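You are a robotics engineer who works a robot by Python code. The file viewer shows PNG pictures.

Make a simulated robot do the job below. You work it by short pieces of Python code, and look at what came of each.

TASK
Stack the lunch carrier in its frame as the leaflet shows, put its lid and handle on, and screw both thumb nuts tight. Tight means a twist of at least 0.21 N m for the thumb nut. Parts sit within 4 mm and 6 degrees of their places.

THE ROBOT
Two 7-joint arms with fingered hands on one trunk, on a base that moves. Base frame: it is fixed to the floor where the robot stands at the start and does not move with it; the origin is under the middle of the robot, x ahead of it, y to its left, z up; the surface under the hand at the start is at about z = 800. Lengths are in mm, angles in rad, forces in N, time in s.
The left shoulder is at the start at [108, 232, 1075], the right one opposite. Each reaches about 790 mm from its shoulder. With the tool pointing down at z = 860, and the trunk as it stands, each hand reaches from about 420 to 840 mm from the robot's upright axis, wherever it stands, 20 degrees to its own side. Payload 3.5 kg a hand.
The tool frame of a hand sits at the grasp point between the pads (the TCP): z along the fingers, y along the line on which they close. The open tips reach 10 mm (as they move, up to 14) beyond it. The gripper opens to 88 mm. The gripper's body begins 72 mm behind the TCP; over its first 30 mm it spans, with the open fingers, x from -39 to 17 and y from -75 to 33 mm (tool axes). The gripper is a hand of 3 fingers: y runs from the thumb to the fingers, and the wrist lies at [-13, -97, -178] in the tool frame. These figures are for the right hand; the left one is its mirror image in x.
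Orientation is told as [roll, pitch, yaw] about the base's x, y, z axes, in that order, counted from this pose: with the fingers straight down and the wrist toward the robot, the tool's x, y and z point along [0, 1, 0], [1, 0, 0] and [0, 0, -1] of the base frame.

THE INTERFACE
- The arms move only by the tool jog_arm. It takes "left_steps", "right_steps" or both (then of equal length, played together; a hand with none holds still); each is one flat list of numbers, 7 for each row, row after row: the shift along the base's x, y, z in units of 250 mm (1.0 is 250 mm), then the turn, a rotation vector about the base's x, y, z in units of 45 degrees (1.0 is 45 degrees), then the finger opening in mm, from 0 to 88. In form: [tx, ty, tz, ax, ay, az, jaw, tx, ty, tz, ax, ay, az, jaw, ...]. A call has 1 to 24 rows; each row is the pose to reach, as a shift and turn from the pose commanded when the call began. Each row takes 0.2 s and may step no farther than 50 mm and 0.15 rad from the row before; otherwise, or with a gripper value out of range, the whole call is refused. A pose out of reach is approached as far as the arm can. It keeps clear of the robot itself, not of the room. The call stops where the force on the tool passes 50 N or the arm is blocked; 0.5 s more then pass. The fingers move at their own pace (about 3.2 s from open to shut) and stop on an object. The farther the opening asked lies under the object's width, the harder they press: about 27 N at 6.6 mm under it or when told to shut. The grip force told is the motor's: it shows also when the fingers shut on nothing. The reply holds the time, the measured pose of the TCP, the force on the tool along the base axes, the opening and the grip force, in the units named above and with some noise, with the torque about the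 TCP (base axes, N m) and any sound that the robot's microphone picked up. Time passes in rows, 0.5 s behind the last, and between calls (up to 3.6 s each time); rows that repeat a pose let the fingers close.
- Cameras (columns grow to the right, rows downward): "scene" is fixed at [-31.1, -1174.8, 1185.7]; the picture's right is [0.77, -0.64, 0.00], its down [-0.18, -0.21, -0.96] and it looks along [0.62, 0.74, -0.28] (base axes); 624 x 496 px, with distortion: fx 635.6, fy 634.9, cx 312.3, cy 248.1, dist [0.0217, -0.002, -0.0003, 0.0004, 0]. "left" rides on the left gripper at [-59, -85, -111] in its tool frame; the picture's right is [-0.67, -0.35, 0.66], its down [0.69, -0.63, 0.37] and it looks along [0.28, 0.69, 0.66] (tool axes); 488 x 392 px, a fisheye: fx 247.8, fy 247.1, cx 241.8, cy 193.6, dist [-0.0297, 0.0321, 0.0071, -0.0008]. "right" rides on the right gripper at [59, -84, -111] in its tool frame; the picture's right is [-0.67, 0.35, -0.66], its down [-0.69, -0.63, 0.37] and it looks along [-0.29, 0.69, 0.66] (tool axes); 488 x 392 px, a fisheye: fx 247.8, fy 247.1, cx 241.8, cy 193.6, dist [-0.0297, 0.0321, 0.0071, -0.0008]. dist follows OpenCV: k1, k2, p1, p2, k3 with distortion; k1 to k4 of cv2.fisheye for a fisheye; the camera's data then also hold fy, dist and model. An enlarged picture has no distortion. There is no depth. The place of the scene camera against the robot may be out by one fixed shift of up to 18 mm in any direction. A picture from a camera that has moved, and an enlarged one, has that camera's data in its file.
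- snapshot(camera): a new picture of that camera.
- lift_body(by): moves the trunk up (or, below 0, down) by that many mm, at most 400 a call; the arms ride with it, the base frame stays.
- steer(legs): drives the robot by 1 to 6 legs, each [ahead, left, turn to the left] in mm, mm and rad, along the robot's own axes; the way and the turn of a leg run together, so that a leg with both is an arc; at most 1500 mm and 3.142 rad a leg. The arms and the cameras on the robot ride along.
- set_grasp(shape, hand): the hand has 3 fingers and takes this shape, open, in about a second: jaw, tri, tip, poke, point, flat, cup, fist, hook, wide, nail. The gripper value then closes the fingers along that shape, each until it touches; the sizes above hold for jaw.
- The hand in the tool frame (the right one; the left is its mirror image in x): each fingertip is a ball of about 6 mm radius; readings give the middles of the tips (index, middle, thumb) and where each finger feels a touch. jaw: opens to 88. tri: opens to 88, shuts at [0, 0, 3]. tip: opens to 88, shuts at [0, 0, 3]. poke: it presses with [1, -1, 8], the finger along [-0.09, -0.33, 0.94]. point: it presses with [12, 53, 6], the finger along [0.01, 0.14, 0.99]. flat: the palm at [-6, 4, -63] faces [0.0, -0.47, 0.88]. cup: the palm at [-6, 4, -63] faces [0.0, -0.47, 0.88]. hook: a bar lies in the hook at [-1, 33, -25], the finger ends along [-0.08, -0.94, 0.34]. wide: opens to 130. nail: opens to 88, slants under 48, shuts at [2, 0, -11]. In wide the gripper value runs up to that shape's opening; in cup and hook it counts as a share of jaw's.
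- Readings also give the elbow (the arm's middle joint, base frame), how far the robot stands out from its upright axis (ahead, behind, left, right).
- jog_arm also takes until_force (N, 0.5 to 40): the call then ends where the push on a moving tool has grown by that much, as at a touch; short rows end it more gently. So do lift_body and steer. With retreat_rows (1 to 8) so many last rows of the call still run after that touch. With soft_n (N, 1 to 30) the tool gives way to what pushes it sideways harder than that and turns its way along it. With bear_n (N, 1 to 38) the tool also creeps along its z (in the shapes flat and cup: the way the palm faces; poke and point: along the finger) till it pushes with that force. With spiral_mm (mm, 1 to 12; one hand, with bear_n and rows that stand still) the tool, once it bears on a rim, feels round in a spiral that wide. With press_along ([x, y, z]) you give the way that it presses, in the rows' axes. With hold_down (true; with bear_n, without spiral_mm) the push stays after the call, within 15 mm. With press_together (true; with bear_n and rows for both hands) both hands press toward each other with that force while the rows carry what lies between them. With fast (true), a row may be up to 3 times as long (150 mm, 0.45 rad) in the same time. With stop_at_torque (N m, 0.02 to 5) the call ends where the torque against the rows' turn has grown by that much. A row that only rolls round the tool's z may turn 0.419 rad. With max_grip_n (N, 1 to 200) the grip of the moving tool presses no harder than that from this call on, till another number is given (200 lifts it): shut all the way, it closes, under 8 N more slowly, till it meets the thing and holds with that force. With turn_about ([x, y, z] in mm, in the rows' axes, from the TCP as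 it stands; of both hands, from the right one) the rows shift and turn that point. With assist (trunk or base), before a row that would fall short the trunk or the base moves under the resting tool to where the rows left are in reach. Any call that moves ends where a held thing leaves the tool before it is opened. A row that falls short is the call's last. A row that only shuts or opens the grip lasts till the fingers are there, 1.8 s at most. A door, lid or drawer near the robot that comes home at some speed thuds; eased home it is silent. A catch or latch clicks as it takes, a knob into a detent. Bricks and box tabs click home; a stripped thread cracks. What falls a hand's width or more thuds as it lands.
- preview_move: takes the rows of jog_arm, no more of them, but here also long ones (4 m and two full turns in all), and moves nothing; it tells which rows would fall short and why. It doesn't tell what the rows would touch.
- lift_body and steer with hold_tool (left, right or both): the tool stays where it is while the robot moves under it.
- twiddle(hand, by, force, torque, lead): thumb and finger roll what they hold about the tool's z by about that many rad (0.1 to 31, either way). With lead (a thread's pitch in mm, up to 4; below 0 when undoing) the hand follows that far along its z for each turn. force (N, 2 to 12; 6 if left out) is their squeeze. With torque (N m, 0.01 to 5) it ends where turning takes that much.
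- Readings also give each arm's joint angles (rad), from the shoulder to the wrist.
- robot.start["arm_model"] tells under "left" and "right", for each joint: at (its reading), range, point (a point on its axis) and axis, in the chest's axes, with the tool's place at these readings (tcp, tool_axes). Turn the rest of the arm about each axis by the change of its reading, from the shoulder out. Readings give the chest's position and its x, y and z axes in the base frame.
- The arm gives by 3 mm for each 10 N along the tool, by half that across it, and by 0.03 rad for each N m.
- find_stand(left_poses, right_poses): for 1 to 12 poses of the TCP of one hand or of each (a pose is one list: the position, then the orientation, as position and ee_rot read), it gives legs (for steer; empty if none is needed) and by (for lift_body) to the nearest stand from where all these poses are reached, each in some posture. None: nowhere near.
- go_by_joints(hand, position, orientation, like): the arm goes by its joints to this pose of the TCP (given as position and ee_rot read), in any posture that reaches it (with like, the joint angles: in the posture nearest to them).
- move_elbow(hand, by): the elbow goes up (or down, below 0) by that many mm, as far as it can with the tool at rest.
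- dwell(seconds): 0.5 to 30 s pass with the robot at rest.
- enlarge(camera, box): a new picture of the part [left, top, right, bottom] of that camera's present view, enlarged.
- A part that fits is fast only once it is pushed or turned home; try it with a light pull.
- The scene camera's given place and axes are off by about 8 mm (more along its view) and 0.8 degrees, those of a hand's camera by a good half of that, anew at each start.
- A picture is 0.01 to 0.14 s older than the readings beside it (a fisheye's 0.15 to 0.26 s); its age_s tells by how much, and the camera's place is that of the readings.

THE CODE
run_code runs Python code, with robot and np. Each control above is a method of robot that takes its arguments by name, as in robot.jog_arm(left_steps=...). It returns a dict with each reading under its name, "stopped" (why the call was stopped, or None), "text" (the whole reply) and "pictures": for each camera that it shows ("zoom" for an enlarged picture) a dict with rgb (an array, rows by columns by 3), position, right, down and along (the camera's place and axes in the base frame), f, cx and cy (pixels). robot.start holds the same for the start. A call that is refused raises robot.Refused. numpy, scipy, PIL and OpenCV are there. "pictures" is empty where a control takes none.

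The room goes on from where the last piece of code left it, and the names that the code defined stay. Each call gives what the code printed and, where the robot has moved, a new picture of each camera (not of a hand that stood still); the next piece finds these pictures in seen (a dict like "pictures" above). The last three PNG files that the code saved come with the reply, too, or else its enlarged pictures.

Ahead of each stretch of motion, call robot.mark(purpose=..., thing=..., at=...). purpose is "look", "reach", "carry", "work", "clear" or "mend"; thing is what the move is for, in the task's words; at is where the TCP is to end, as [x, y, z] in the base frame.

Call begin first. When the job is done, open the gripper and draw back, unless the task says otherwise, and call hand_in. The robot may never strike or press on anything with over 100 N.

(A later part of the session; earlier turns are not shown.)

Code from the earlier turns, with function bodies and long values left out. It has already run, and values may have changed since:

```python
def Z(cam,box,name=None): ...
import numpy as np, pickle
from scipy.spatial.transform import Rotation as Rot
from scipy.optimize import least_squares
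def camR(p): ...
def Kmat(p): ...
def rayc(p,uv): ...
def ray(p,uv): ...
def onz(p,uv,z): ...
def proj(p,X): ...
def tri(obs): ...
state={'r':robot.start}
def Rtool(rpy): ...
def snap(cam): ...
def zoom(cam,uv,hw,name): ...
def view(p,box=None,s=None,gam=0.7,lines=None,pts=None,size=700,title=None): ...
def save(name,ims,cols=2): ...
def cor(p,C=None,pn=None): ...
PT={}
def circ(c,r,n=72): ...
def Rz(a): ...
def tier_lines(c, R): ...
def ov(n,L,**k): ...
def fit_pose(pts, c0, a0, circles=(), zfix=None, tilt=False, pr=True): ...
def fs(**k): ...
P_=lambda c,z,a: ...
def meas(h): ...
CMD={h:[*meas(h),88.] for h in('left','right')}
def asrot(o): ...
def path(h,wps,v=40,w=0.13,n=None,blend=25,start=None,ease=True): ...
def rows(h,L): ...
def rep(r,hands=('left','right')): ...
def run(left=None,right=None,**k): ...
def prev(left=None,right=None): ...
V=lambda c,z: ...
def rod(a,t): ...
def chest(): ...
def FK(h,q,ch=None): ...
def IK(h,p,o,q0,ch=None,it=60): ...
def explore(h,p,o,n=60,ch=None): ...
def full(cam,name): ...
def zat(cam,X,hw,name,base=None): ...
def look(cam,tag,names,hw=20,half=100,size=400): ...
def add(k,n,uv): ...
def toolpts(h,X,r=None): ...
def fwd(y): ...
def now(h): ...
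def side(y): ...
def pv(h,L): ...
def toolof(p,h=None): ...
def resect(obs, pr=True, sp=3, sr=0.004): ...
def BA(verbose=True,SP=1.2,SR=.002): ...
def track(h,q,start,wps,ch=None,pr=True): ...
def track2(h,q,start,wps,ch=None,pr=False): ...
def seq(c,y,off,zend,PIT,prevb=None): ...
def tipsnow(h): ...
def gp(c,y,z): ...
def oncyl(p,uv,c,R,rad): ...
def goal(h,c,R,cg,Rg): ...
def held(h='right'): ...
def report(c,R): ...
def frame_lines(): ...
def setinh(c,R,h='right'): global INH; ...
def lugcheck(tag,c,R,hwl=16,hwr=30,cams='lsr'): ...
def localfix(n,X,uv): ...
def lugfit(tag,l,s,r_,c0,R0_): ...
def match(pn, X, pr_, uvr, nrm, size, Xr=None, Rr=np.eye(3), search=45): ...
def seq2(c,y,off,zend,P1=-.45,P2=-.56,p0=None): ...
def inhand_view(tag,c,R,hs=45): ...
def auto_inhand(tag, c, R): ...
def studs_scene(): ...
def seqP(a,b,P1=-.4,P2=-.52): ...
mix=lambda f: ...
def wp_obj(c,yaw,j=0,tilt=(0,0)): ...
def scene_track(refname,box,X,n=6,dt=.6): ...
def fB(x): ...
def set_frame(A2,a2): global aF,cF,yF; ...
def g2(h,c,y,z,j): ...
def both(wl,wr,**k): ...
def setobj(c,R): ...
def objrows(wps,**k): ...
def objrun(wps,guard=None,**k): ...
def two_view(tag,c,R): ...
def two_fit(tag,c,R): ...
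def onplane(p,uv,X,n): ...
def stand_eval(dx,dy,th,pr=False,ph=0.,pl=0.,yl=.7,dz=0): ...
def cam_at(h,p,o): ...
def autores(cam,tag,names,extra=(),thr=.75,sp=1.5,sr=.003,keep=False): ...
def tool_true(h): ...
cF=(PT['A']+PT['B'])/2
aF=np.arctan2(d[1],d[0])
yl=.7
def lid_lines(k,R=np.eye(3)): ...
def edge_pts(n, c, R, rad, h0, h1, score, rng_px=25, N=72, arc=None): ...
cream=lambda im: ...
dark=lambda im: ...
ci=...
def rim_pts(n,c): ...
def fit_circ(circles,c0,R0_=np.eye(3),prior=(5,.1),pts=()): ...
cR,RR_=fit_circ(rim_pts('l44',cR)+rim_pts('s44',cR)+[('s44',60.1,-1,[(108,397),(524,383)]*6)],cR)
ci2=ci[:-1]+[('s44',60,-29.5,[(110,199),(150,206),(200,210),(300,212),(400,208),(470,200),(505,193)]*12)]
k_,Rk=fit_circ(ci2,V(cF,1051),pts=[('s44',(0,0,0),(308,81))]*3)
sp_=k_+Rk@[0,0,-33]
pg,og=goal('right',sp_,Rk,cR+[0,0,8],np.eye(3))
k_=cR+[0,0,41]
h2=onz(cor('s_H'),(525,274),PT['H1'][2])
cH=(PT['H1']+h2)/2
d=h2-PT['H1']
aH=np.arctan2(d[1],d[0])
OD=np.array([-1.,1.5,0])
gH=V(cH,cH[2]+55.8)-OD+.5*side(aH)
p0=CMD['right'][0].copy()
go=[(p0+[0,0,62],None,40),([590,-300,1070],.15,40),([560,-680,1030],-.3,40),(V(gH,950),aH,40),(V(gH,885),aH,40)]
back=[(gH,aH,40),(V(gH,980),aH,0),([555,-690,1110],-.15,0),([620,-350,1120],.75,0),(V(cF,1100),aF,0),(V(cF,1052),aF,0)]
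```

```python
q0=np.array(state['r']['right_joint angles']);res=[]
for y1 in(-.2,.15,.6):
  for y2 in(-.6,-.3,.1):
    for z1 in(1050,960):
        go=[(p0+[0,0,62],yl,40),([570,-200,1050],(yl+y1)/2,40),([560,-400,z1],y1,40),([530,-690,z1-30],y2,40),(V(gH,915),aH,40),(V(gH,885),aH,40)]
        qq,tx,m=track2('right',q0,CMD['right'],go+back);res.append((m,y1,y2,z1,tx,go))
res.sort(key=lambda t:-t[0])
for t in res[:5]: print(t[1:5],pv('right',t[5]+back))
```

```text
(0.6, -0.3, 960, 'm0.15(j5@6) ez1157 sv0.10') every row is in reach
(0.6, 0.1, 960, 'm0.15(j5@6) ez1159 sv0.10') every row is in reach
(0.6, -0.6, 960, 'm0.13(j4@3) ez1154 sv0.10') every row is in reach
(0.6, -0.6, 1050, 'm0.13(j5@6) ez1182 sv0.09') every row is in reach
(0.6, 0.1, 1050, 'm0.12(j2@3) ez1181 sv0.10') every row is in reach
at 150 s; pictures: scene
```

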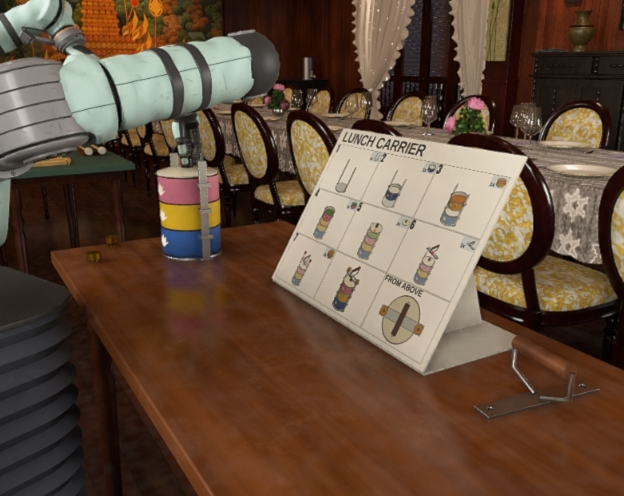

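```python
go=[(p0+[0,0,66],yl,40),([570,-200,1055],.65,40),([555,-400,985],.55,40),([522,-720,955],-.25,40),(V(gH,930),aH,36),(V(gH,886),aH,36)]
tx=pv('right',go+back);print(tx);assert tx.startswith('every')
robot.mark(purpose='clear',thing='lid',at=(p0+[0,0,66]).tolist())
r=run(right=[(p0,CMD['right'][1],40.)])
robot.mark(purpose='reach',thing='handle',at=gH.tolist())
L=path('right',go,v=47,w=.14,blend=16);print(len(L))
if len(L)>24: L=path('right',go,v=47,w=.14,blend=16,n=24)
r=run(right=L);print(r['right_joint angles'])
def handle_lines(c,R):
    if np.ndim(R)==0: R=Rz(R)
    t=np.linspace(0,2*np.pi,25)
    L=[circ([68,0,0],3.6,24),circ([-68,0,0],3.6,24),np.array([[80,12,0],[-80,12,0],[-80,-12,0],[80,-12,0],[80,12,0.]])]+[np.c_[8*np.cos(t),0*t+s,52.7+8*np.sin(t)] for s in(41.3,-41.3)]
    return [l@R.T+c for l in L]
zat('right',cH+[0,0,30],110,'r47');zat('scene',cH+[0,0,45],60,'s47')
save('a.png',[ov(n,handle_lines(cH,aH),size=640,pts=proj(cor(n),tipsnow('right'))) for n in('r47','s47')])
print((tipsnow('right')-cH)@Rz(aH))
```

```text
every row is in reach
t 151.5 stopped: None
  right [616.9, -46.4, 989.2] [-0.004, 0.002, 0.701] F [-0.5, 0.3, -0.7] T [-0.01, -0.03, 0.01] gap 38.8 grip 0.1 elbow [512.6, -405.5, 1177.8] cmd [617.1 -45.7 988.6]
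   left_mean force : [0.06, 0.05, -0.12]
   right_mean force : [0.31, -0.01, 0.5]
   right joints allow a turn about the tool's z of : [1.571, -1.745]
23
t 157.4 stopped: None
  right [606.7, -840.3, 885.5] [-0.001, 0.002, -0.307] F [-0.3, 0.0, -0.2] T [-0.01, -0.02, -0.02] gap 35.8 grip 0.0 elbow [285.7, -693.7, 1195.8] cmd [ 606.96 -840.47  886.  ]
   right joints allow a turn about the tool's z of : [0.0, 0.0]
[1.511, 1.974, -2.073, 1.255, 2.485, -0.475, -0.154]
[[ 24.91   5.26  77.47]
 [ 25.97  -9.65  76.73]
 [-22.81   0.19  78.63]]
at 157 s; pictures: scene, right, a.png
```

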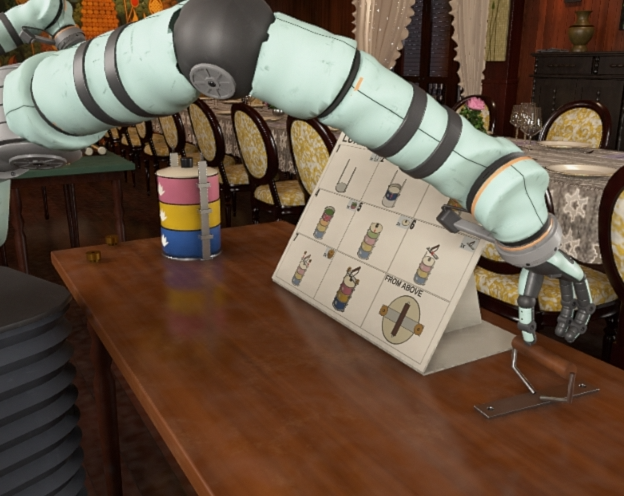

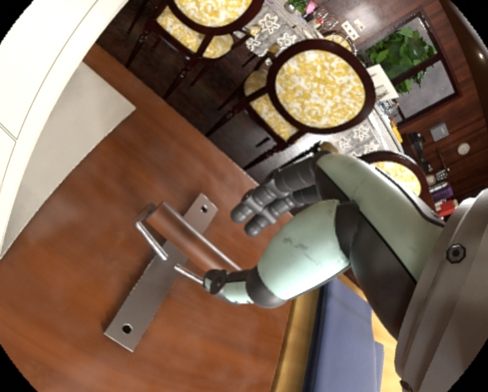

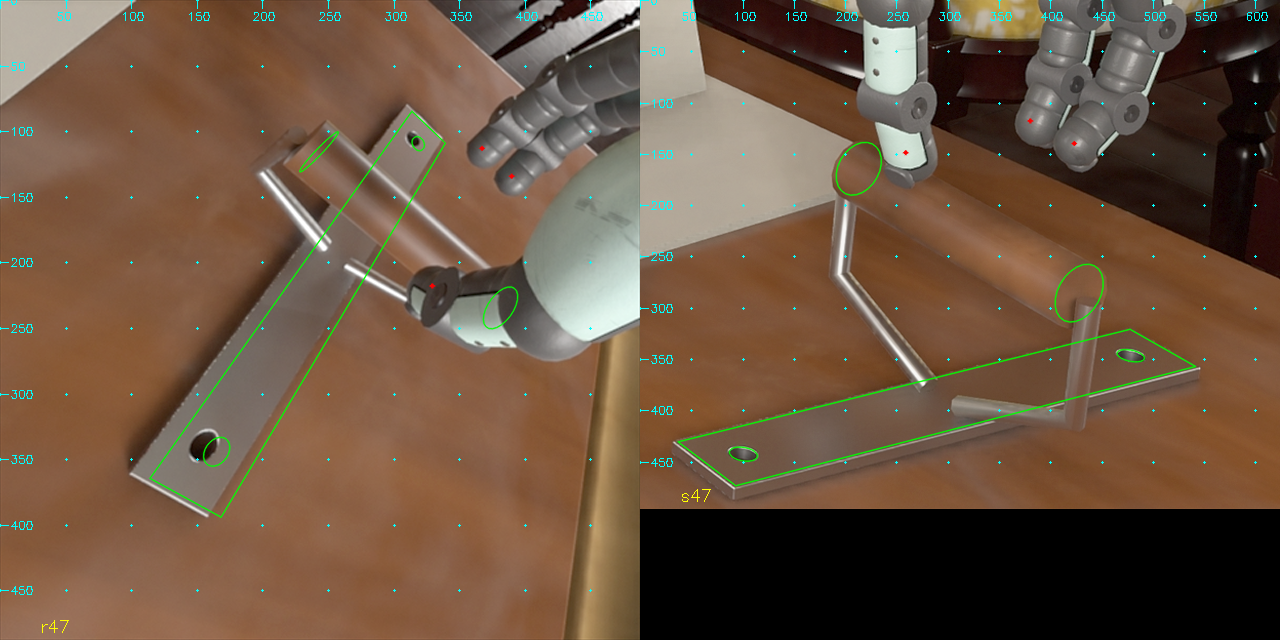

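```python
resect([('r47',PT['H1'],(156,340)),('r47',h2,(315,106))],sp=2.5,sr=.003)
g_=CMD['right'][0]+3.3*side(aH)-1.0*fwd(aH)+[0,0,-25.2]
r=run(right=path('right',[(g_,aH,30)],v=8));print((tipsnow('right')-cH)@Rz(aH))
r=run(right=[(CMD['right'][0],CMD['right'][1],0.)]*3,max_grip_n=14);print(r['right_fingertips'])
assert r['right_finger_gap']>9 and r['right_grasp_force']>5
robot.mark(purpose='carry',thing='handle',at=V(cF,1055).tolist())
r=run(right=path('right',[(g_+[0,0,25],aH,0)],v=10));print(r['right_fingertips'])
c_=cH+[0,0,25];R_=Rz(aH)
def handle_view(tag,c,R,hs=60):
    ims=[]
    for s,nm in((-1,'a'),(1,'b')):
        n='r'+tag+nm;zat('right',c+R@[68*s,0,0],26,n);ims.append(ov(n,handle_lines(c,R)[:3],size=400))
    zat('scene',c+[0,0,25],hs,'s'+tag);ims.append(ov('s'+tag,handle_lines(c,R),s=1));save('a.png',ims,3)
handle_view('48',c_,R_)
```

```text
shift(base) [-0.85 -3.47  0.25] rot deg [-0.03  0.1   0.26] res 0.0937793105362914
t 158.7 stopped: None
  right [606.0, -836.0, 861.0] [-0.001, 0.003, -0.307] F [-1.0, 0.5, 0.0] T [0.0, 0.0, -0.02] gap 32.1 grip 0.3 elbow [295.7, -694.5, 1190.4] cmd [ 606.99 -837.03  860.8 ]
   right joints allow a turn about the tool's z of : [0.0, 0.0]
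[[ 21.93   7.08  51.95]
 [ 21.22  -6.32  51.72]
 [-21.38   2.71  52.13]]
t 160.3 stopped: None
  right [607.1, -837.2, 862.1] [-0.001, 0.002, -0.307] F [1.9, -0.6, 0.7] T [-0.01, -0.03, 0.03] gap 10.4 grip 14.0 elbow [295.7, -694.5, 1190.4] cmd [ 606.99 -837.03  860.8 ]
   left_mean force : [-0.01, -0.11, -0.1]
   right_mean force : [0.13, 0.2, 0.45]
   right_touch : [[5.0, 7.8, 4.4], [-9.5, 6.4, 4.5], [0.0, -9.8, 3.5]]
   right joints allow a turn about the tool's z of : [0.0, 0.0]
[[5.2, 10.6, 3.0], [-9.5, 11.3, 2.9], [0.4, -14.0, 3.3]]
t 161.6 stopped: None
  right [606.2, -836.3, 885.8] [-0.001, 0.002, -0.307] F [-0.2, 0.2, -1.0] T [0.0, -0.01, 0.03] gap 9.8 grip 14.2 elbow [279.1, -693.0, 1194.4] cmd [ 606.99 -837.03  885.8 ]
   right_touch : [[4.9, 8.0, 3.1], [-9.3, 7.1, 4.6], [-0.2, -10.0, 4.3]]
   right joints allow a turn about the tool's z of : [0.0, 0.0]
[[5.2, 10.6, 3.0], [-10.0, 11.3, 3.9], [0.4, -14.0, 3.3]]
at 162 s; pictures: scene, right, a.png
```

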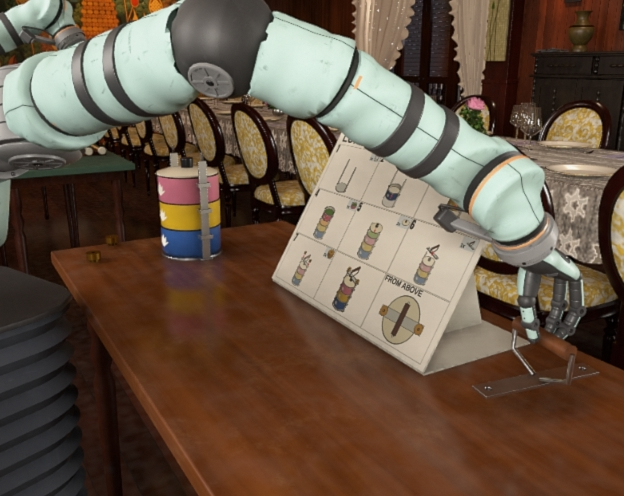

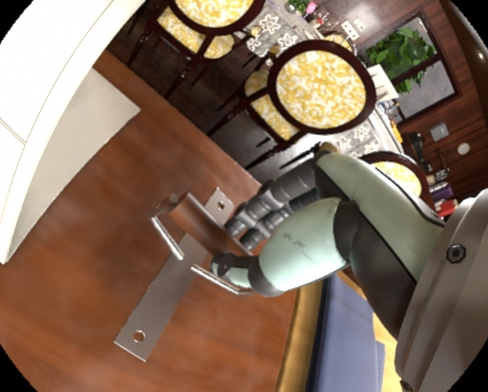

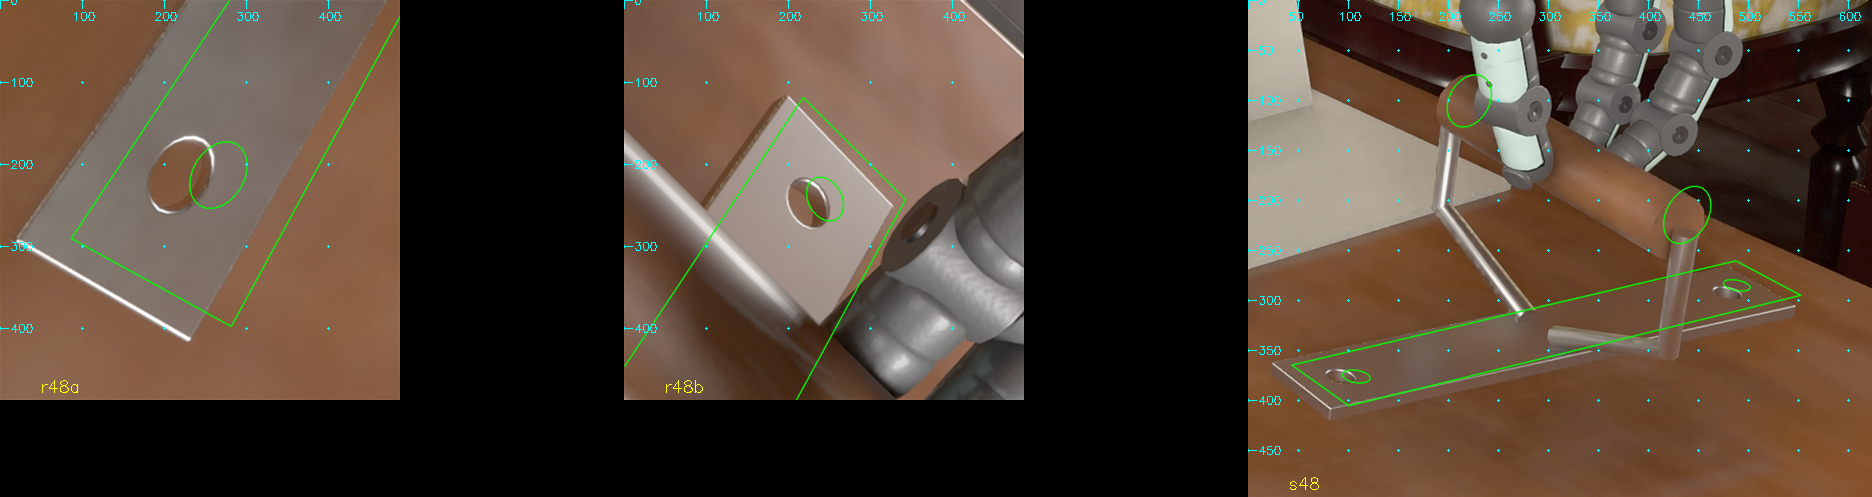

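```python
gF=V(cF,1084)+[1.,0,0]+2.0*fwd(aF)
w_=[(V(g_,985),aH,0),([545,-715,1110],-.15,0),([610,-350,1125],.75,0),(V(gF,1112),aF,0),(gF,aF,0)]
tx=pv('right',w_);print(tx);assert tx.startswith('every')
L=path('right',w_,v=42,w=.12,blend=22);print(len(L))
if len(L)>24:
    L=path('right',w_,v=42,w=.12,blend=22,n=24);print(max(np.linalg.norm(L[i+1][0]-L[i][0]) for i in range(23)),max((L[i+1][1]*L[i][1].inv()).magnitude() for i in range(23)))
try: r=run(right=L)
except robot.Refused as e:
    print(e);L=path('right',w_,v=42,w=.12,blend=22);r=run(right=L[:-5]);r=run(right=L[-5:])
print(r['right_fingertips'])
c_,R_=V(cF,1027),Rz(aF)
def hcheck(tag,c,R):
    autores('left','l'+tag,['Lbl','Li1','Li2','Lbr','n1','n2'],thr=.9,sp=3,sr=.004);ims=[]
    for cam,s,k,hw in(('right',-1,'B',30),('right',1,'A',20),('left',1,'A',18),('left',-1,'B',16)):
        n=cam[0]+tag+k;X=(c+R@[68*s,0,0]+PT[k])/2;zat(cam,X,hw,n);p=cor(n);u=proj(p,X)[0]
        q=proj(p,[c+R@[68*s,0,0],PT[k]]);print(n,q.round(1).tolist());ims.append(view(n,box=[u[0]-150,u[1]-150,u[0]+150,u[1]+150],s=1.4,pts=q))
    zat('scene',c,35,'s'+tag);q=proj(cor('s'+tag),[c+R@[-80.3,12.5,0],c+R@[-80.3,-12.5,0],c+R@[80.3,12.5,0],PT['A'],PT['B']]);print(q.round(1).tolist())
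    save('a.png',ims,4);save('b.png',view('s'+tag,box=[120,190,500,340],s=2.5,pts=q))
hcheck('49',c_,R_)
```

```text
every row is in reach
26
44.361278454758434 0.1076016721802841
t 167.5 stopped: None
  right [618.0, -44.3, 1085.2] [0.002, 0.001, 1.463] F [-1.0, -0.2, -0.6] T [0.02, -0.02, 0.01] gap 9.6 grip 14.1 elbow [509.8, -399.2, 1183.5] cmd [ 616.39  -44.35 1084.  ]
   right_touch : [[4.8, 6.8, 3.6], [-9.4, 7.2, 4.3], [-0.5, -10.1, 4.3]]
   right joints allow a turn about the tool's z of : [2.269, -0.873]
[[5.2, 10.6, 3.0], [-10.0, 11.3, 3.9], [-0.4, -13.6, 3.2]]
Lbl 0.98 [ 0.09 -3.92]; Li1 1.00 [-1.09 -4.88]; Li2 1.00 [-0.87 -4.97]; Lbr 1.00 [-1.86 -5.08]; n1 0.99 [ 2.81 -3.26]; n2 0.99 [ 1.5  -3.29]; 
shift(base) [ 0.75 -0.38  1.24] rot deg [ 0.18  0.04 -0.01] res 0.210483604657469
r49B [[290.6, 217.6], [255.9, 207.5]]
r49A [[277.4, 223.9], [213.5, 259.4]]
l49A [[215.5, 228.6], [266.6, 267.2]]
l49B [[220.3, 223.2], [262.8, 268.4]]
[[395.3, 280.0], [481.5, 273.5], [160.3, 222.9], [219.9, 272.9], [421.4, 325.2]]
at 168 s; pictures: scene, right, a.png, b.png
```

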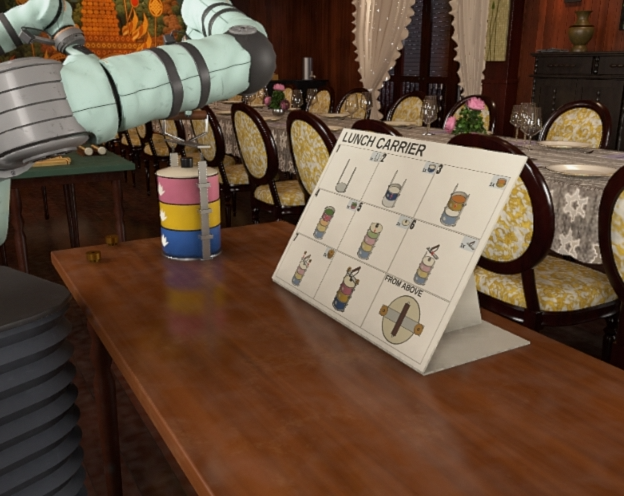

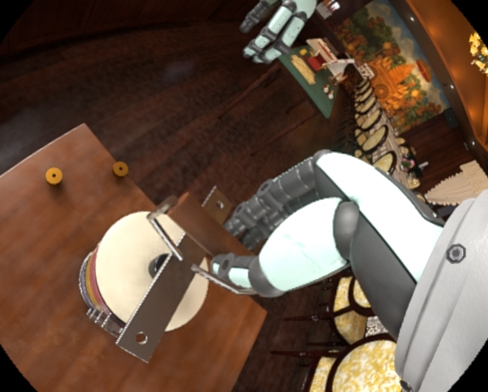

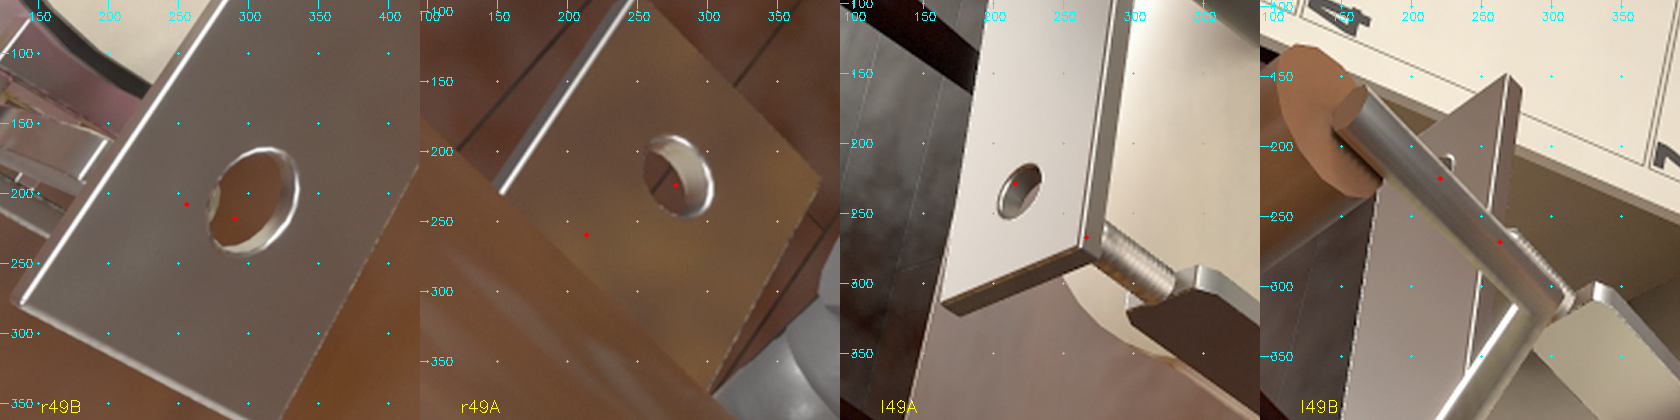

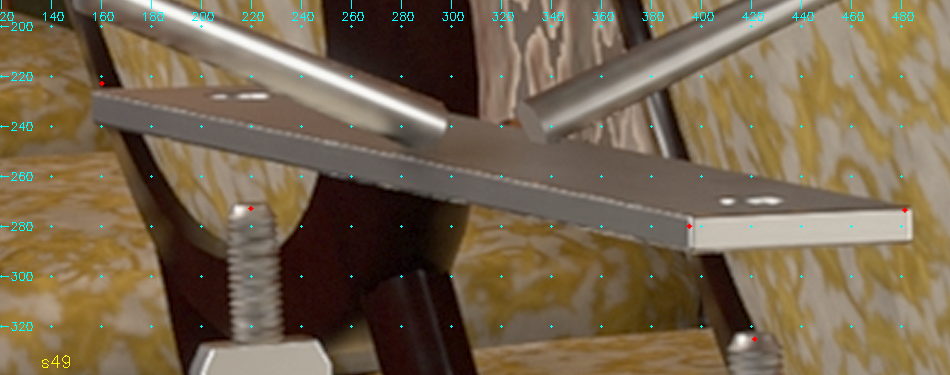

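```python
cs=onz(cor('s_H'),[(39,367),(103,416),(598,288)],PT['H1'][2]);print((cs-cH)@Rz(aH))
PL,PW=80.4,12.5
obH=[('l49A',(68,0,0),(219.3,234.3)),('l49A',(PL,PW,0),(260.7,272.1)),('l49A',(PL,-PW,0),(164.3,315)),('l49B',(-PL,PW,0),(268.6,148.6)),('s49',(-PL,PW,0),(396.8,276.8)),('s49',(-PL,-PW,0),(484.4,273.6)),('s49',(PL,PW,0),(157.2,226.8))]
def hreport(c,R):
    for k,s in(('A',1),('B',-1)): print(k,'hole - stud',(c+R@[68.2*s,0,-3]-PT[k])@Rz(aF))
c_,R_,a_=fit_pose(obH,c_,aF,tilt=True);hreport(c_,R_)
autores('right','r49',['n1','n2'],thr=.88,sp=2,sr=.003)
c2,R2,_=fit_pose(obH*3+[('r49B',(-68,0,0),(303.6,205)),('r49A',(68,0,0),(279.3,218.6))],c_,aF,tilt=True);hreport(c2,R2)
assert np.linalg.norm((c2-cF)[:2])<3
REFH=[(n,np.array(m,float),np.array(uv,float),c_.copy(),R_.copy()) for n,m,uv in obH]
def hgoal(c,R,z):
    ax=R[:,0];D=Rot.align_vectors([fwd(aF)],[ax])[0];return (V(cF,z)+D.apply(CMD['right'][0]-c),D*CMD['right'][1],0.)
r=run(right=path('right',[hgoal(c2,R2,1019.5)],n=4))
c_,R_=V(cF,1019.5),Rz(aF);hcheck('50',c_,R_);ob=[]
for n,m,uv,cr,Rr in REFH:
    n2=n.replace('49','50');u,sc=match(cor(n2),c_+R_@m,cor(n),uv,-cor(n2)['along'],5 if m[0]==68 else 3,Xr=cr+Rr@m,search=20);print('%.2f'%sc,u,end=' ')
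    if sc>.75: ob.append((n2,m,u))
c_,R_,a_=fit_pose(ob,c_,aF,tilt=True);hreport(c_,R_)
```

```text
[[-81.28  11.92   0.  ]
 [-81.34 -13.17   0.  ]
 [ 80.02 -13.42   0.  ]]
fit [ 615.44  -45.75 1026.46] yaw,tilts [84.09 -0.43  2.19] rms 0.22 max 0.48
A hole - stud [0.57 0.31 9.83]
B hole - stud [ 0.58 -0.48 11.42]
n1 0.99 [9.64 1.57]; n2 0.96 [12.41  2.61]; 
shift(base) [-1.2  -0.51 -0.15] rot deg [-0.05  0.08 -0.03] res 0.020035047847144938
fit [ 615.3   -45.68 1026.47] yaw,tilts [84.08 -0.4   2.22] rms 0.28 max 1.17
A hole - stud [0.63 0.45 9.87]
B hole - stud [ 0.64 -0.33 11.4 ]
t 168.9 stopped: None
  right [616.7, -46.1, 1077.4] [-0.003, -0.006, 1.461] F [0.5, 1.0, -0.4] T [-0.02, -0.01, 0.01] gap 9.6 grip 13.8 elbow [511.8, -403.9, 1177.2] cmd [ 616.2   -45.64 1077.04]
   right_touch : [[4.9, 6.6, 4.3], [-9.1, 6.9, 3.5], [0.4, -10.3, 4.1]]
   right joints allow a turn about the tool's z of : [2.269, -0.873]
Lbl 0.98 [ 0.15 -3.04]; Li1 1.00 [-1.01 -4.22]; Li2 0.99 [-0.67 -4.4 ]; Lbr 0.99 [-2.46 -4.51]; n1 0.99 [ 3.79 -1.13]; n2 0.99 [ 2.6  -1.53]; 
shift(base) [ 1.08 -0.81  1.51] rot deg [ 0.2   0.07 -0.02] res 0.3810501908785966
r50B [[282.0, 214.5], [263.3, 211.4]]
r50A [[259.4, 232.6], [229.0, 249.0]]
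l50A [[236.4, 234.5], [259.9, 252.8]]
l50B [[235.5, 239.8], [255.3, 260.4]]
[[396.6, 280.3], [482.6, 273.5], [161.9, 220.6], [219.9, 244.7], [421.4, 297.0]]
0.93 [236.61 226.08] 0.95 [278.36 263.82] 0.73 [183.07 305.02] 0.99 [283.44 161.94] 0.99 [404.18 278.5 ] 0.78 [492.49 274.88] 0.88 [166.62 221.84] fit [ 615.86  -48.75 1019.32] yaw,tilts [84.   -0.09  1.45] rms 0.13 max 0.35
A hole - stud [-2.33 -0.59  3.19]
B hole - stud [-2.33 -1.15  3.78]
at 169 s; pictures: scene, right, a.png, b.png
```

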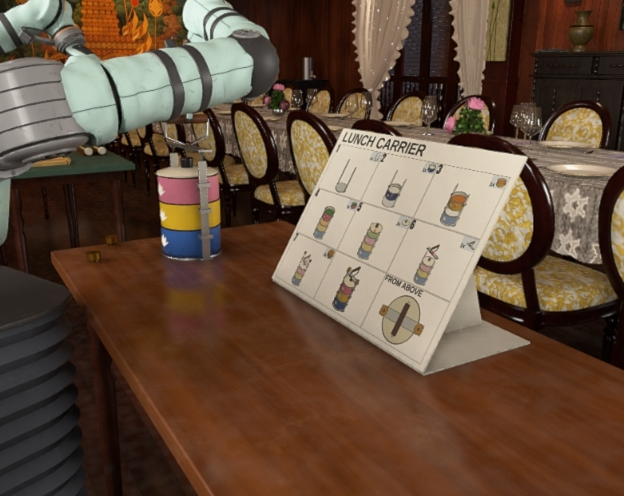

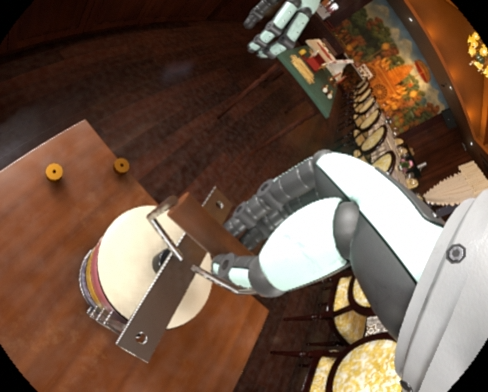

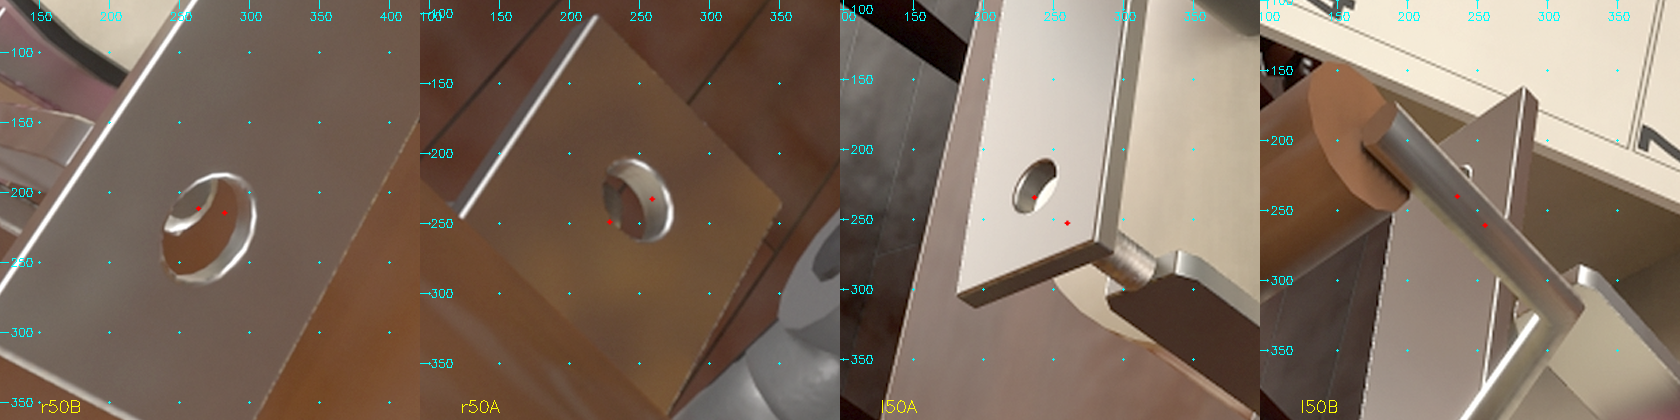

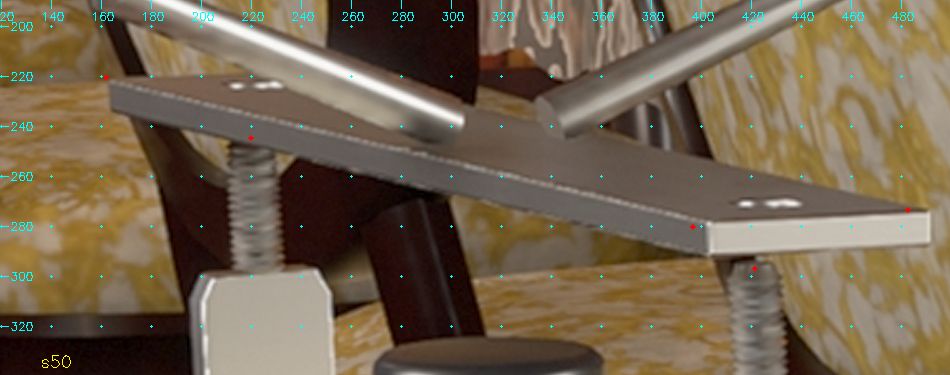

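```python
p0m=meas('right')[0].copy()
d=2.0*fwd(aF)+0.8*side(aF)+np.array([0,0,-1.5])
robot.mark(purpose='carry',thing='handle',at=[615.6,-43.6,1057.5])
run(right=path('right',[(CMD['right'][0]+d,CMD['right'][1],0.)],n=3))
def hrefit(tag,c,R):
    obs=[]
    for n,m,uv,cr,Rr in REFH:
        n2=n.replace('49',tag)
        u,sc=match(cor(n2),c+R@m,cor(n),uv,-cor(n2)['along'],5 if m[0]==68 else 3,Xr=cr+Rr@m,search=20)
        print(n2,m,'%.2f'%sc,end='; ')
        if sc>.7: obs.append((n2,m,u))
    print()
    c2,R2,a2=fit_pose(obs,c,aF,tilt=True);hreport(c2,R2);return c2,R2
c_=c_+d
hcheck('51',c_,R_)
c_,R_=hrefit('51',c_,R_)
```

```text
t 169.7 stopped: None
  right [615.8, -44.3, 1076.5] [-0.003, -0.006, 1.461] F [0.8, 0.2, -0.7] T [0.0, 0.02, -0.01] gap 9.6 grip 13.6 elbow [509.9, -402.1, 1174.2] cmd [ 615.62  -43.57 1075.54]
   right_touch : [[4.7, 6.4, 4.2], [-10.6, 7.1, 4.0], [-0.2, -9.3, 3.6]]
   right joints allow a turn about the tool's z of : [2.269, -0.873]
Lbl 0.96 [ 0.42 -3.12]; Li1 1.00 [-0.87 -4.15]; Li2 0.99 [-0.63 -4.28]; Lbr 0.99 [-1.51 -4.41]; n1 0.99 [ 3.93 -1.78]; n2 0.99 [ 2.63 -2.15]; 
shift(base) [ 0.84 -0.61  1.14] rot deg [ 0.17  0.03 -0.02] res 0.1750063693994264
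r51B [[281.4, 215.0], [265.4, 207.8]]
r51A [[257.2, 236.1], [237.3, 246.5]]
l51A [[235.6, 237.5], [251.3, 252.4]]
l51B [[237.6, 243.7], [254.6, 260.0]]
[[391.7, 277.4], [477.6, 272.9], [154.7, 219.8], [212.5, 237.9], [414.0, 290.2]]
l51A [68.  0.  0.] 0.94; l51A [80.4 12.5  0. ] 0.96; l51A [ 80.4 -12.5   0. ] 0.74; l51B [-80.4  12.5   0. ] 1.00; s51 [-80.4  12.5   0. ] 0.99; s51 [-80.4 -12.5   0. ] 0.77; s51 [80.4 12.5  0. ] 0.85; 
fit [ 614.65  -48.32 1018.11] yaw,tilts [82.9  -0.03  2.24] rms 0.18 max 0.39
A hole - stud [-2.05 -0.6   1.9 ]
B hole - stud [-2.03  1.44  2.65]
at 170 s; pictures: scene, a.png, b.png
```

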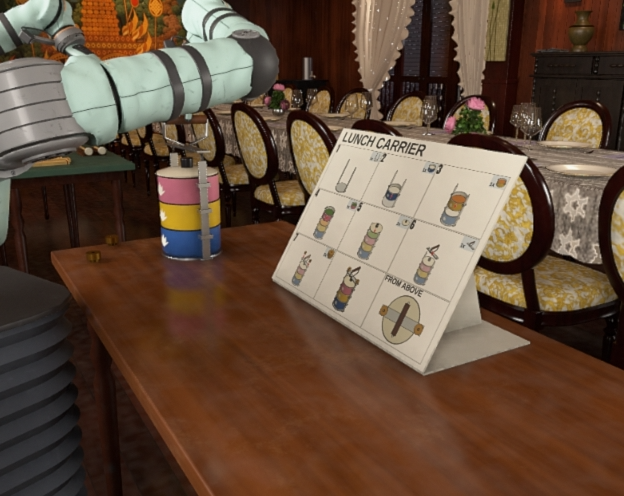

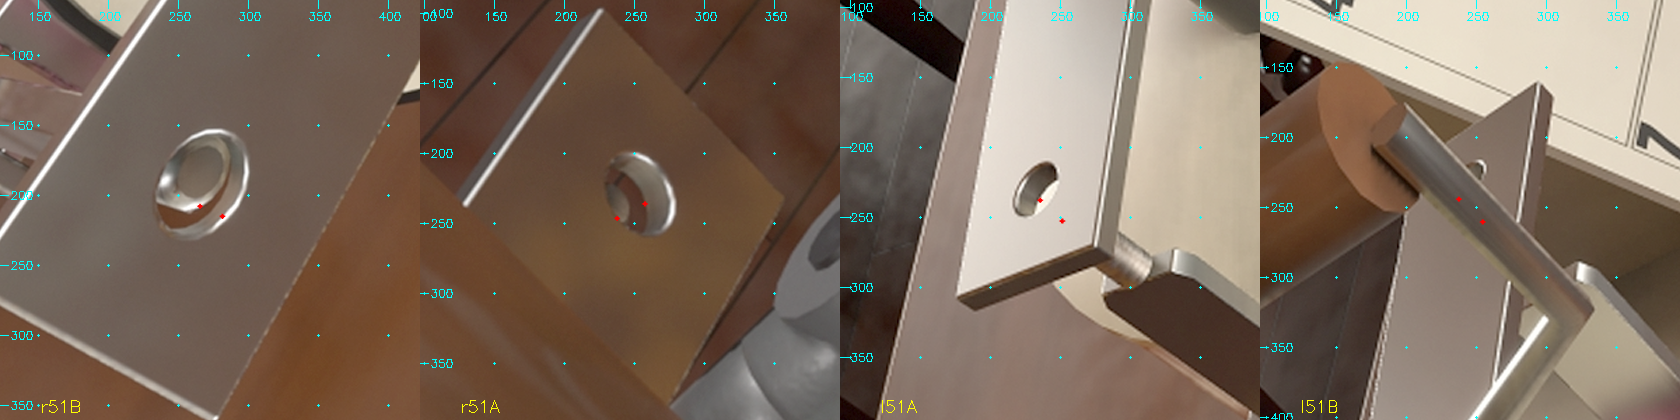

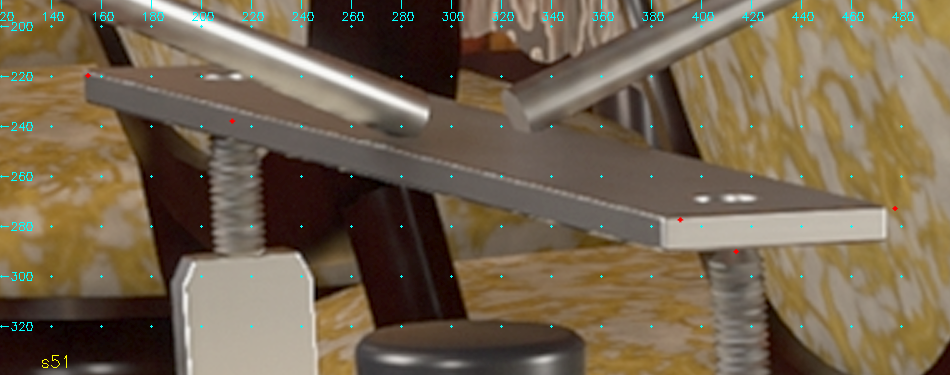

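```python
save('a.png',[view('r51B',box=[220,140,320,240],s=6),view('r51A',box=[205,180,305,280],s=6),view('l51A',box=[180,180,340,340],s=3.75)],3)
for n in ('r51B','r51A','l51A'):
    p=cor(n);print(n,p['position'],p['along'])
```

```text
r51B [ 546.08 -116.93 1184.24] [ 0.36  0.66 -0.65]
r51A [ 546.08 -116.93 1184.24] [ 0.36  0.66 -0.65]
l51A [ 430.62  230.13 1214.72] [ 0.6  -0.44 -0.67]
at 170 s; pictures: a.png
```

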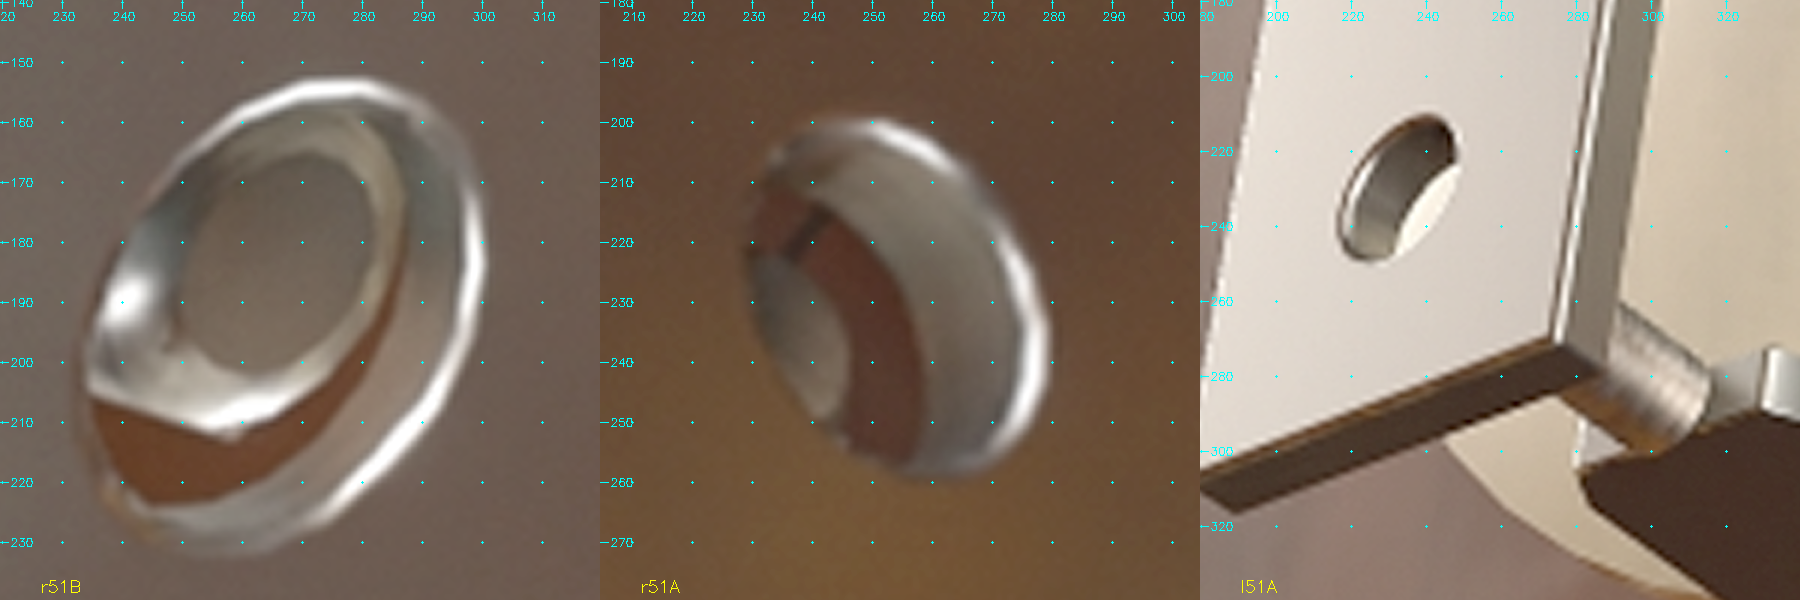

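```python
pB=cor('r51B');pA=cor('r51A')
hB=onz(pB,[267,191.5],1018.2);sB=onz(pB,[265.3,184],1012.8);print(hB,sB,(hB-sB)@Rz(aF))
hA=onz(pA,[254.5,229.5],1018.0)
E=np.array([np.ravel(onz(pA,u,1011.7)) for u in ([231,222],[237,224],[242,229],[246,237],[246.5,243],[245.5,250])])
s=least_squares(lambda c:np.linalg.norm(E[:,:2]-c,axis=1)-3.0,E[:,:2].mean(0)-[1,2]);print(hA,s.x,s.fun)
print((np.ravel(hA)-V(s.x,1012.8))@Rz(aF))
print(np.linalg.norm(np.ravel(hA)-np.ravel(hB)))
for u in ([233,205],[301,182],[275,151],[255,232]): print(np.linalg.norm(np.ravel(onz(pB,u,1018.2))-np.ravel(hB)))
for u in ([258,212.5],[235,206],[275,203]): print(np.linalg.norm((np.ravel(onz(pB,u,1011.7))-np.ravel(sB))[:2]))
```

```text
[ 605.04 -112.73 1018.2 ] [ 606.28 -111.96 1012.8 ] [-0.89  1.15  5.4 ]
[ 621.47   21.13 1018.  ] [621.56  22.19] [-0.23  0.06  0.13  0.12 -0.03 -0.16]
[-1.06 -0.02  5.2 ]
134.8663041966746
3.9014559298756035
4.06227614025067
4.2231614698772555
4.080437261679325
3.1175883985027446
3.591017786246321
3.0780999747493025
at 170 s; pictures: none, as the robot has not moved
```

```python
p=CMD['right'][0]+0.7*fwd(aF)-0.4*side(aF);o=CMD['right'][1]
L=[(p+[0,0,-dz],o,0.) for dz in (1.5,3.5,6,9,12,14.5,16.5,18,19.2,20)]
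r=run(right=L,until_force=3.5)
print(r['text'][-400:])
c_=c_+meas('right')[0]-[615.8,-44.3,1076.5]
hcheck('52',c_,R_)
```

```text
t 172.1 stopped: stopped in row 9 (right hand): the force on the tool changed by as much as was asked; the commanded pose now lies on the row's line, as far along as the tool got
  right [615.9, -43.6, 1058.7] [-0.003, -0.006, 1.461] F [-0.1, 0.1, -0.1] T [-0.03, 0.02, -0.02] gap 9.6 grip 13.6 elbow [513.2, -403.1, 1165.4] cmd [ 615.9  -43.6 1058.7]
   right_touch : [[4.5, 6.9, 4.6], [-10.0, 6.8, 4.3], [-0.3, -9.5, 4.0]]
   right joints allow a turn about the tool's z of : [2.269, -1.047]
   stopped in row 9 (right hand) : the force on the tool changed by as much as was asked; the commanded pose now lies on the row's line, as far along as the tool got
 up): [-190.0, 264.0]
robot x, y, heading: [78.6, -200.6, 0.221]
stands out: [595.0, 259.0, 544.0, 363.0]
chest position: [104.6, -193.9, 1111.5]
chest axes: [[0.9581, 0.2163, -0.1879], [-0.2205, 0.9754, -0.001], [0.1831, 0.0424, 0.9822]]
stopped in row 9 (right hand): the force on the tool changed by as much as was asked; the commanded pose now lies on the row's line, as far along as the tool got
Lbl 0.97 [ 0.2  -4.32]; Li1 1.00 [-0.9  -5.18]; Li2 0.99 [-0.69 -5.22]; Lbr 0.99 [-1.65 -5.27]; n1 0.99 [ 3.31 -3.57]; n2 0.99 [ 2.23 -3.8 ]; 
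shift(base) [ 0.99 -0.3   1.05] rot deg [ 0.17  0.05 -0.01] res 0.20422633987338656
r52B [[247.5, 207.5], [296.6, 213.3]]
r52A [[215.7, 266.8], [280.1, 220.0]]
l52A [[263.2, 262.0], [220.8, 235.2]]
l52B [[261.7, 262.8], [221.8, 231.5]]
[[389.5, 286.9], [476.0, 283.1], [163.3, 222.9], [212.8, 181.3], [414.3, 233.6]]
at 172 s; pictures: scene, right, a.png, b.png
```

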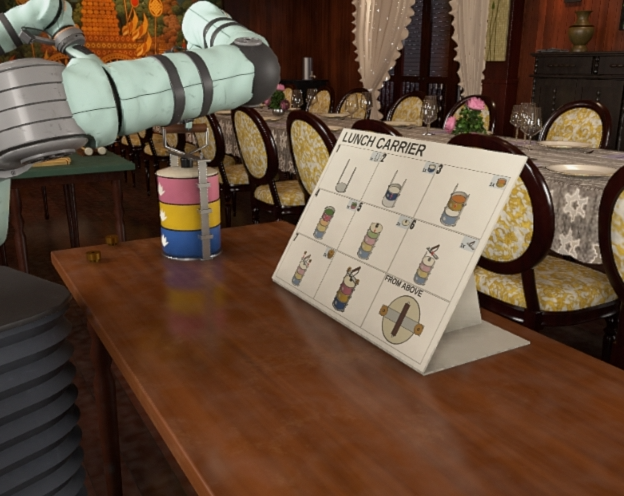

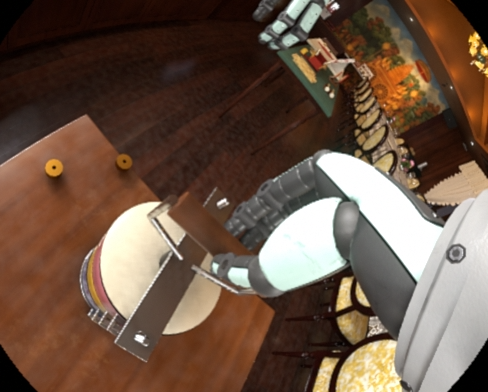

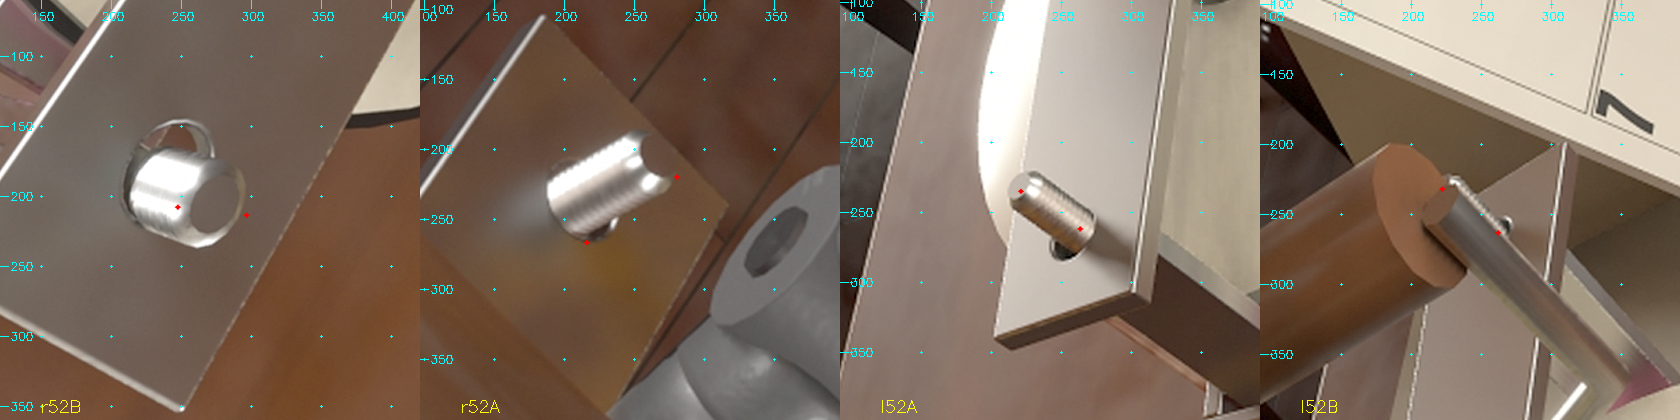

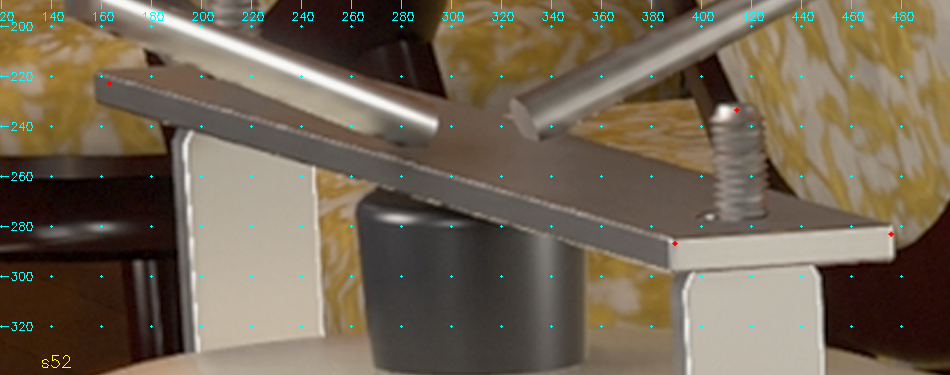

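```python
r=state['r']
qR=np.array(r['right_joint angles']);qL=np.array(r['left_joint angles'])
p=CMD['right'][0]
for park,yaw in (([520,-320,1105],.9),([530,-300,1110],.9),([540,-290,1110],1.0),([520,-320,1105],.7)):
    wR=[(p+[0,0,50],1.461,36),(park,yaw,50)]
    print(park,yaw,track2('right',qR,CMD['right'],wR,pr=True)[1])
for y1,y2 in ((-.5,-.5),(-.7,-.7),(-.9,-.9),(-.3,-.3)):
    wL=[(V(PT['n1'],870),y1,44),(V(PT['n1'],814),y1,44),(V(PT['n1'],1000),y1,0),(V(PT['A'],1040),y2,0),(V(PT['A'],1012),y2,0)]
    print(y1,y2,track2('left',qL,CMD['left'],wL,pr=False)[1])
ims=[]
for cam in('left','right'):
    for k in('n1','n2'):
        n=cam[0]+'52'+k;zat(cam,PT[k],16,n);u=proj(cor(n),PT[k])[0];ims.append(view(n,box=[u[0]-90,u[1]-90,u[0]+90,u[1]+90],s=2.5,pts=u))
save('a.png',ims,4)
```

```text
[ 1.87  0.65 -1.05  1.25  2.24 -1.49  0.23] elbow [ 507.07 -389.68 1193.81] wr [ 617.85 -141.32 1286.43]
   [ 1.71  1.74 -0.99  2.26  2.26 -1.33  0.73] elbow [ 351.73 -658.43 1221.26] wr [ 469.65 -403.77 1282.73]
[520, -320, 1105] 0.9 m0.25(j4@1) ez1179 sv0.31
   [ 1.87  0.65 -1.05  1.25  2.24 -1.49  0.23] elbow [ 507.07 -389.68 1193.81] wr [ 617.85 -141.32 1286.43]
   [ 1.75  1.64 -1.02  2.22  2.23 -1.36  0.8 ] elbow [ 375.68 -643.37 1221.9 ] wr [ 479.65 -383.78 1287.73]
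[530, -300, 1110] 0.9 m0.30(j4@1) ez1179 sv0.31
   [ 1.87  0.65 -1.05  1.25  2.24 -1.49  0.23] elbow [ 507.07 -389.68 1193.81] wr [ 617.85 -141.32 1286.43]
   [ 1.72  1.59 -0.99  2.15  2.26 -1.36  0.67] elbow [ 390.46 -634.85 1216.07] wr [ 498.26 -378.38 1287.73]
[540, -290, 1110] 1.0 m0.36(j4@1) ez1179 sv0.31
   [ 1.87  0.65 -1.05  1.25  2.24 -1.49  0.23] elbow [ 507.07 -389.68 1193.81] wr [ 617.85 -141.32 1286.43]
   [ 1.82  1.73 -1.08  2.32  2.16 -1.39  1.03] elbow [ 352.65 -655.3  1228.07] wr [ 454.01 -392.11 1282.73]
[520, -320, 1105] 0.7 m0.20(j4@1) ez1179 sv0.31
-0.5 -0.5 m0.38(j5@0) ez1023 sv0.30
-0.7 -0.7 m0.36(j5@0) ez1016 sv0.30
-0.9 -0.9 m0.34(j5@0) ez1007 sv0.33
-0.3 -0.3 m0.39(j4@2) ez1028 sv0.32
at 172 s; pictures: a.png
```

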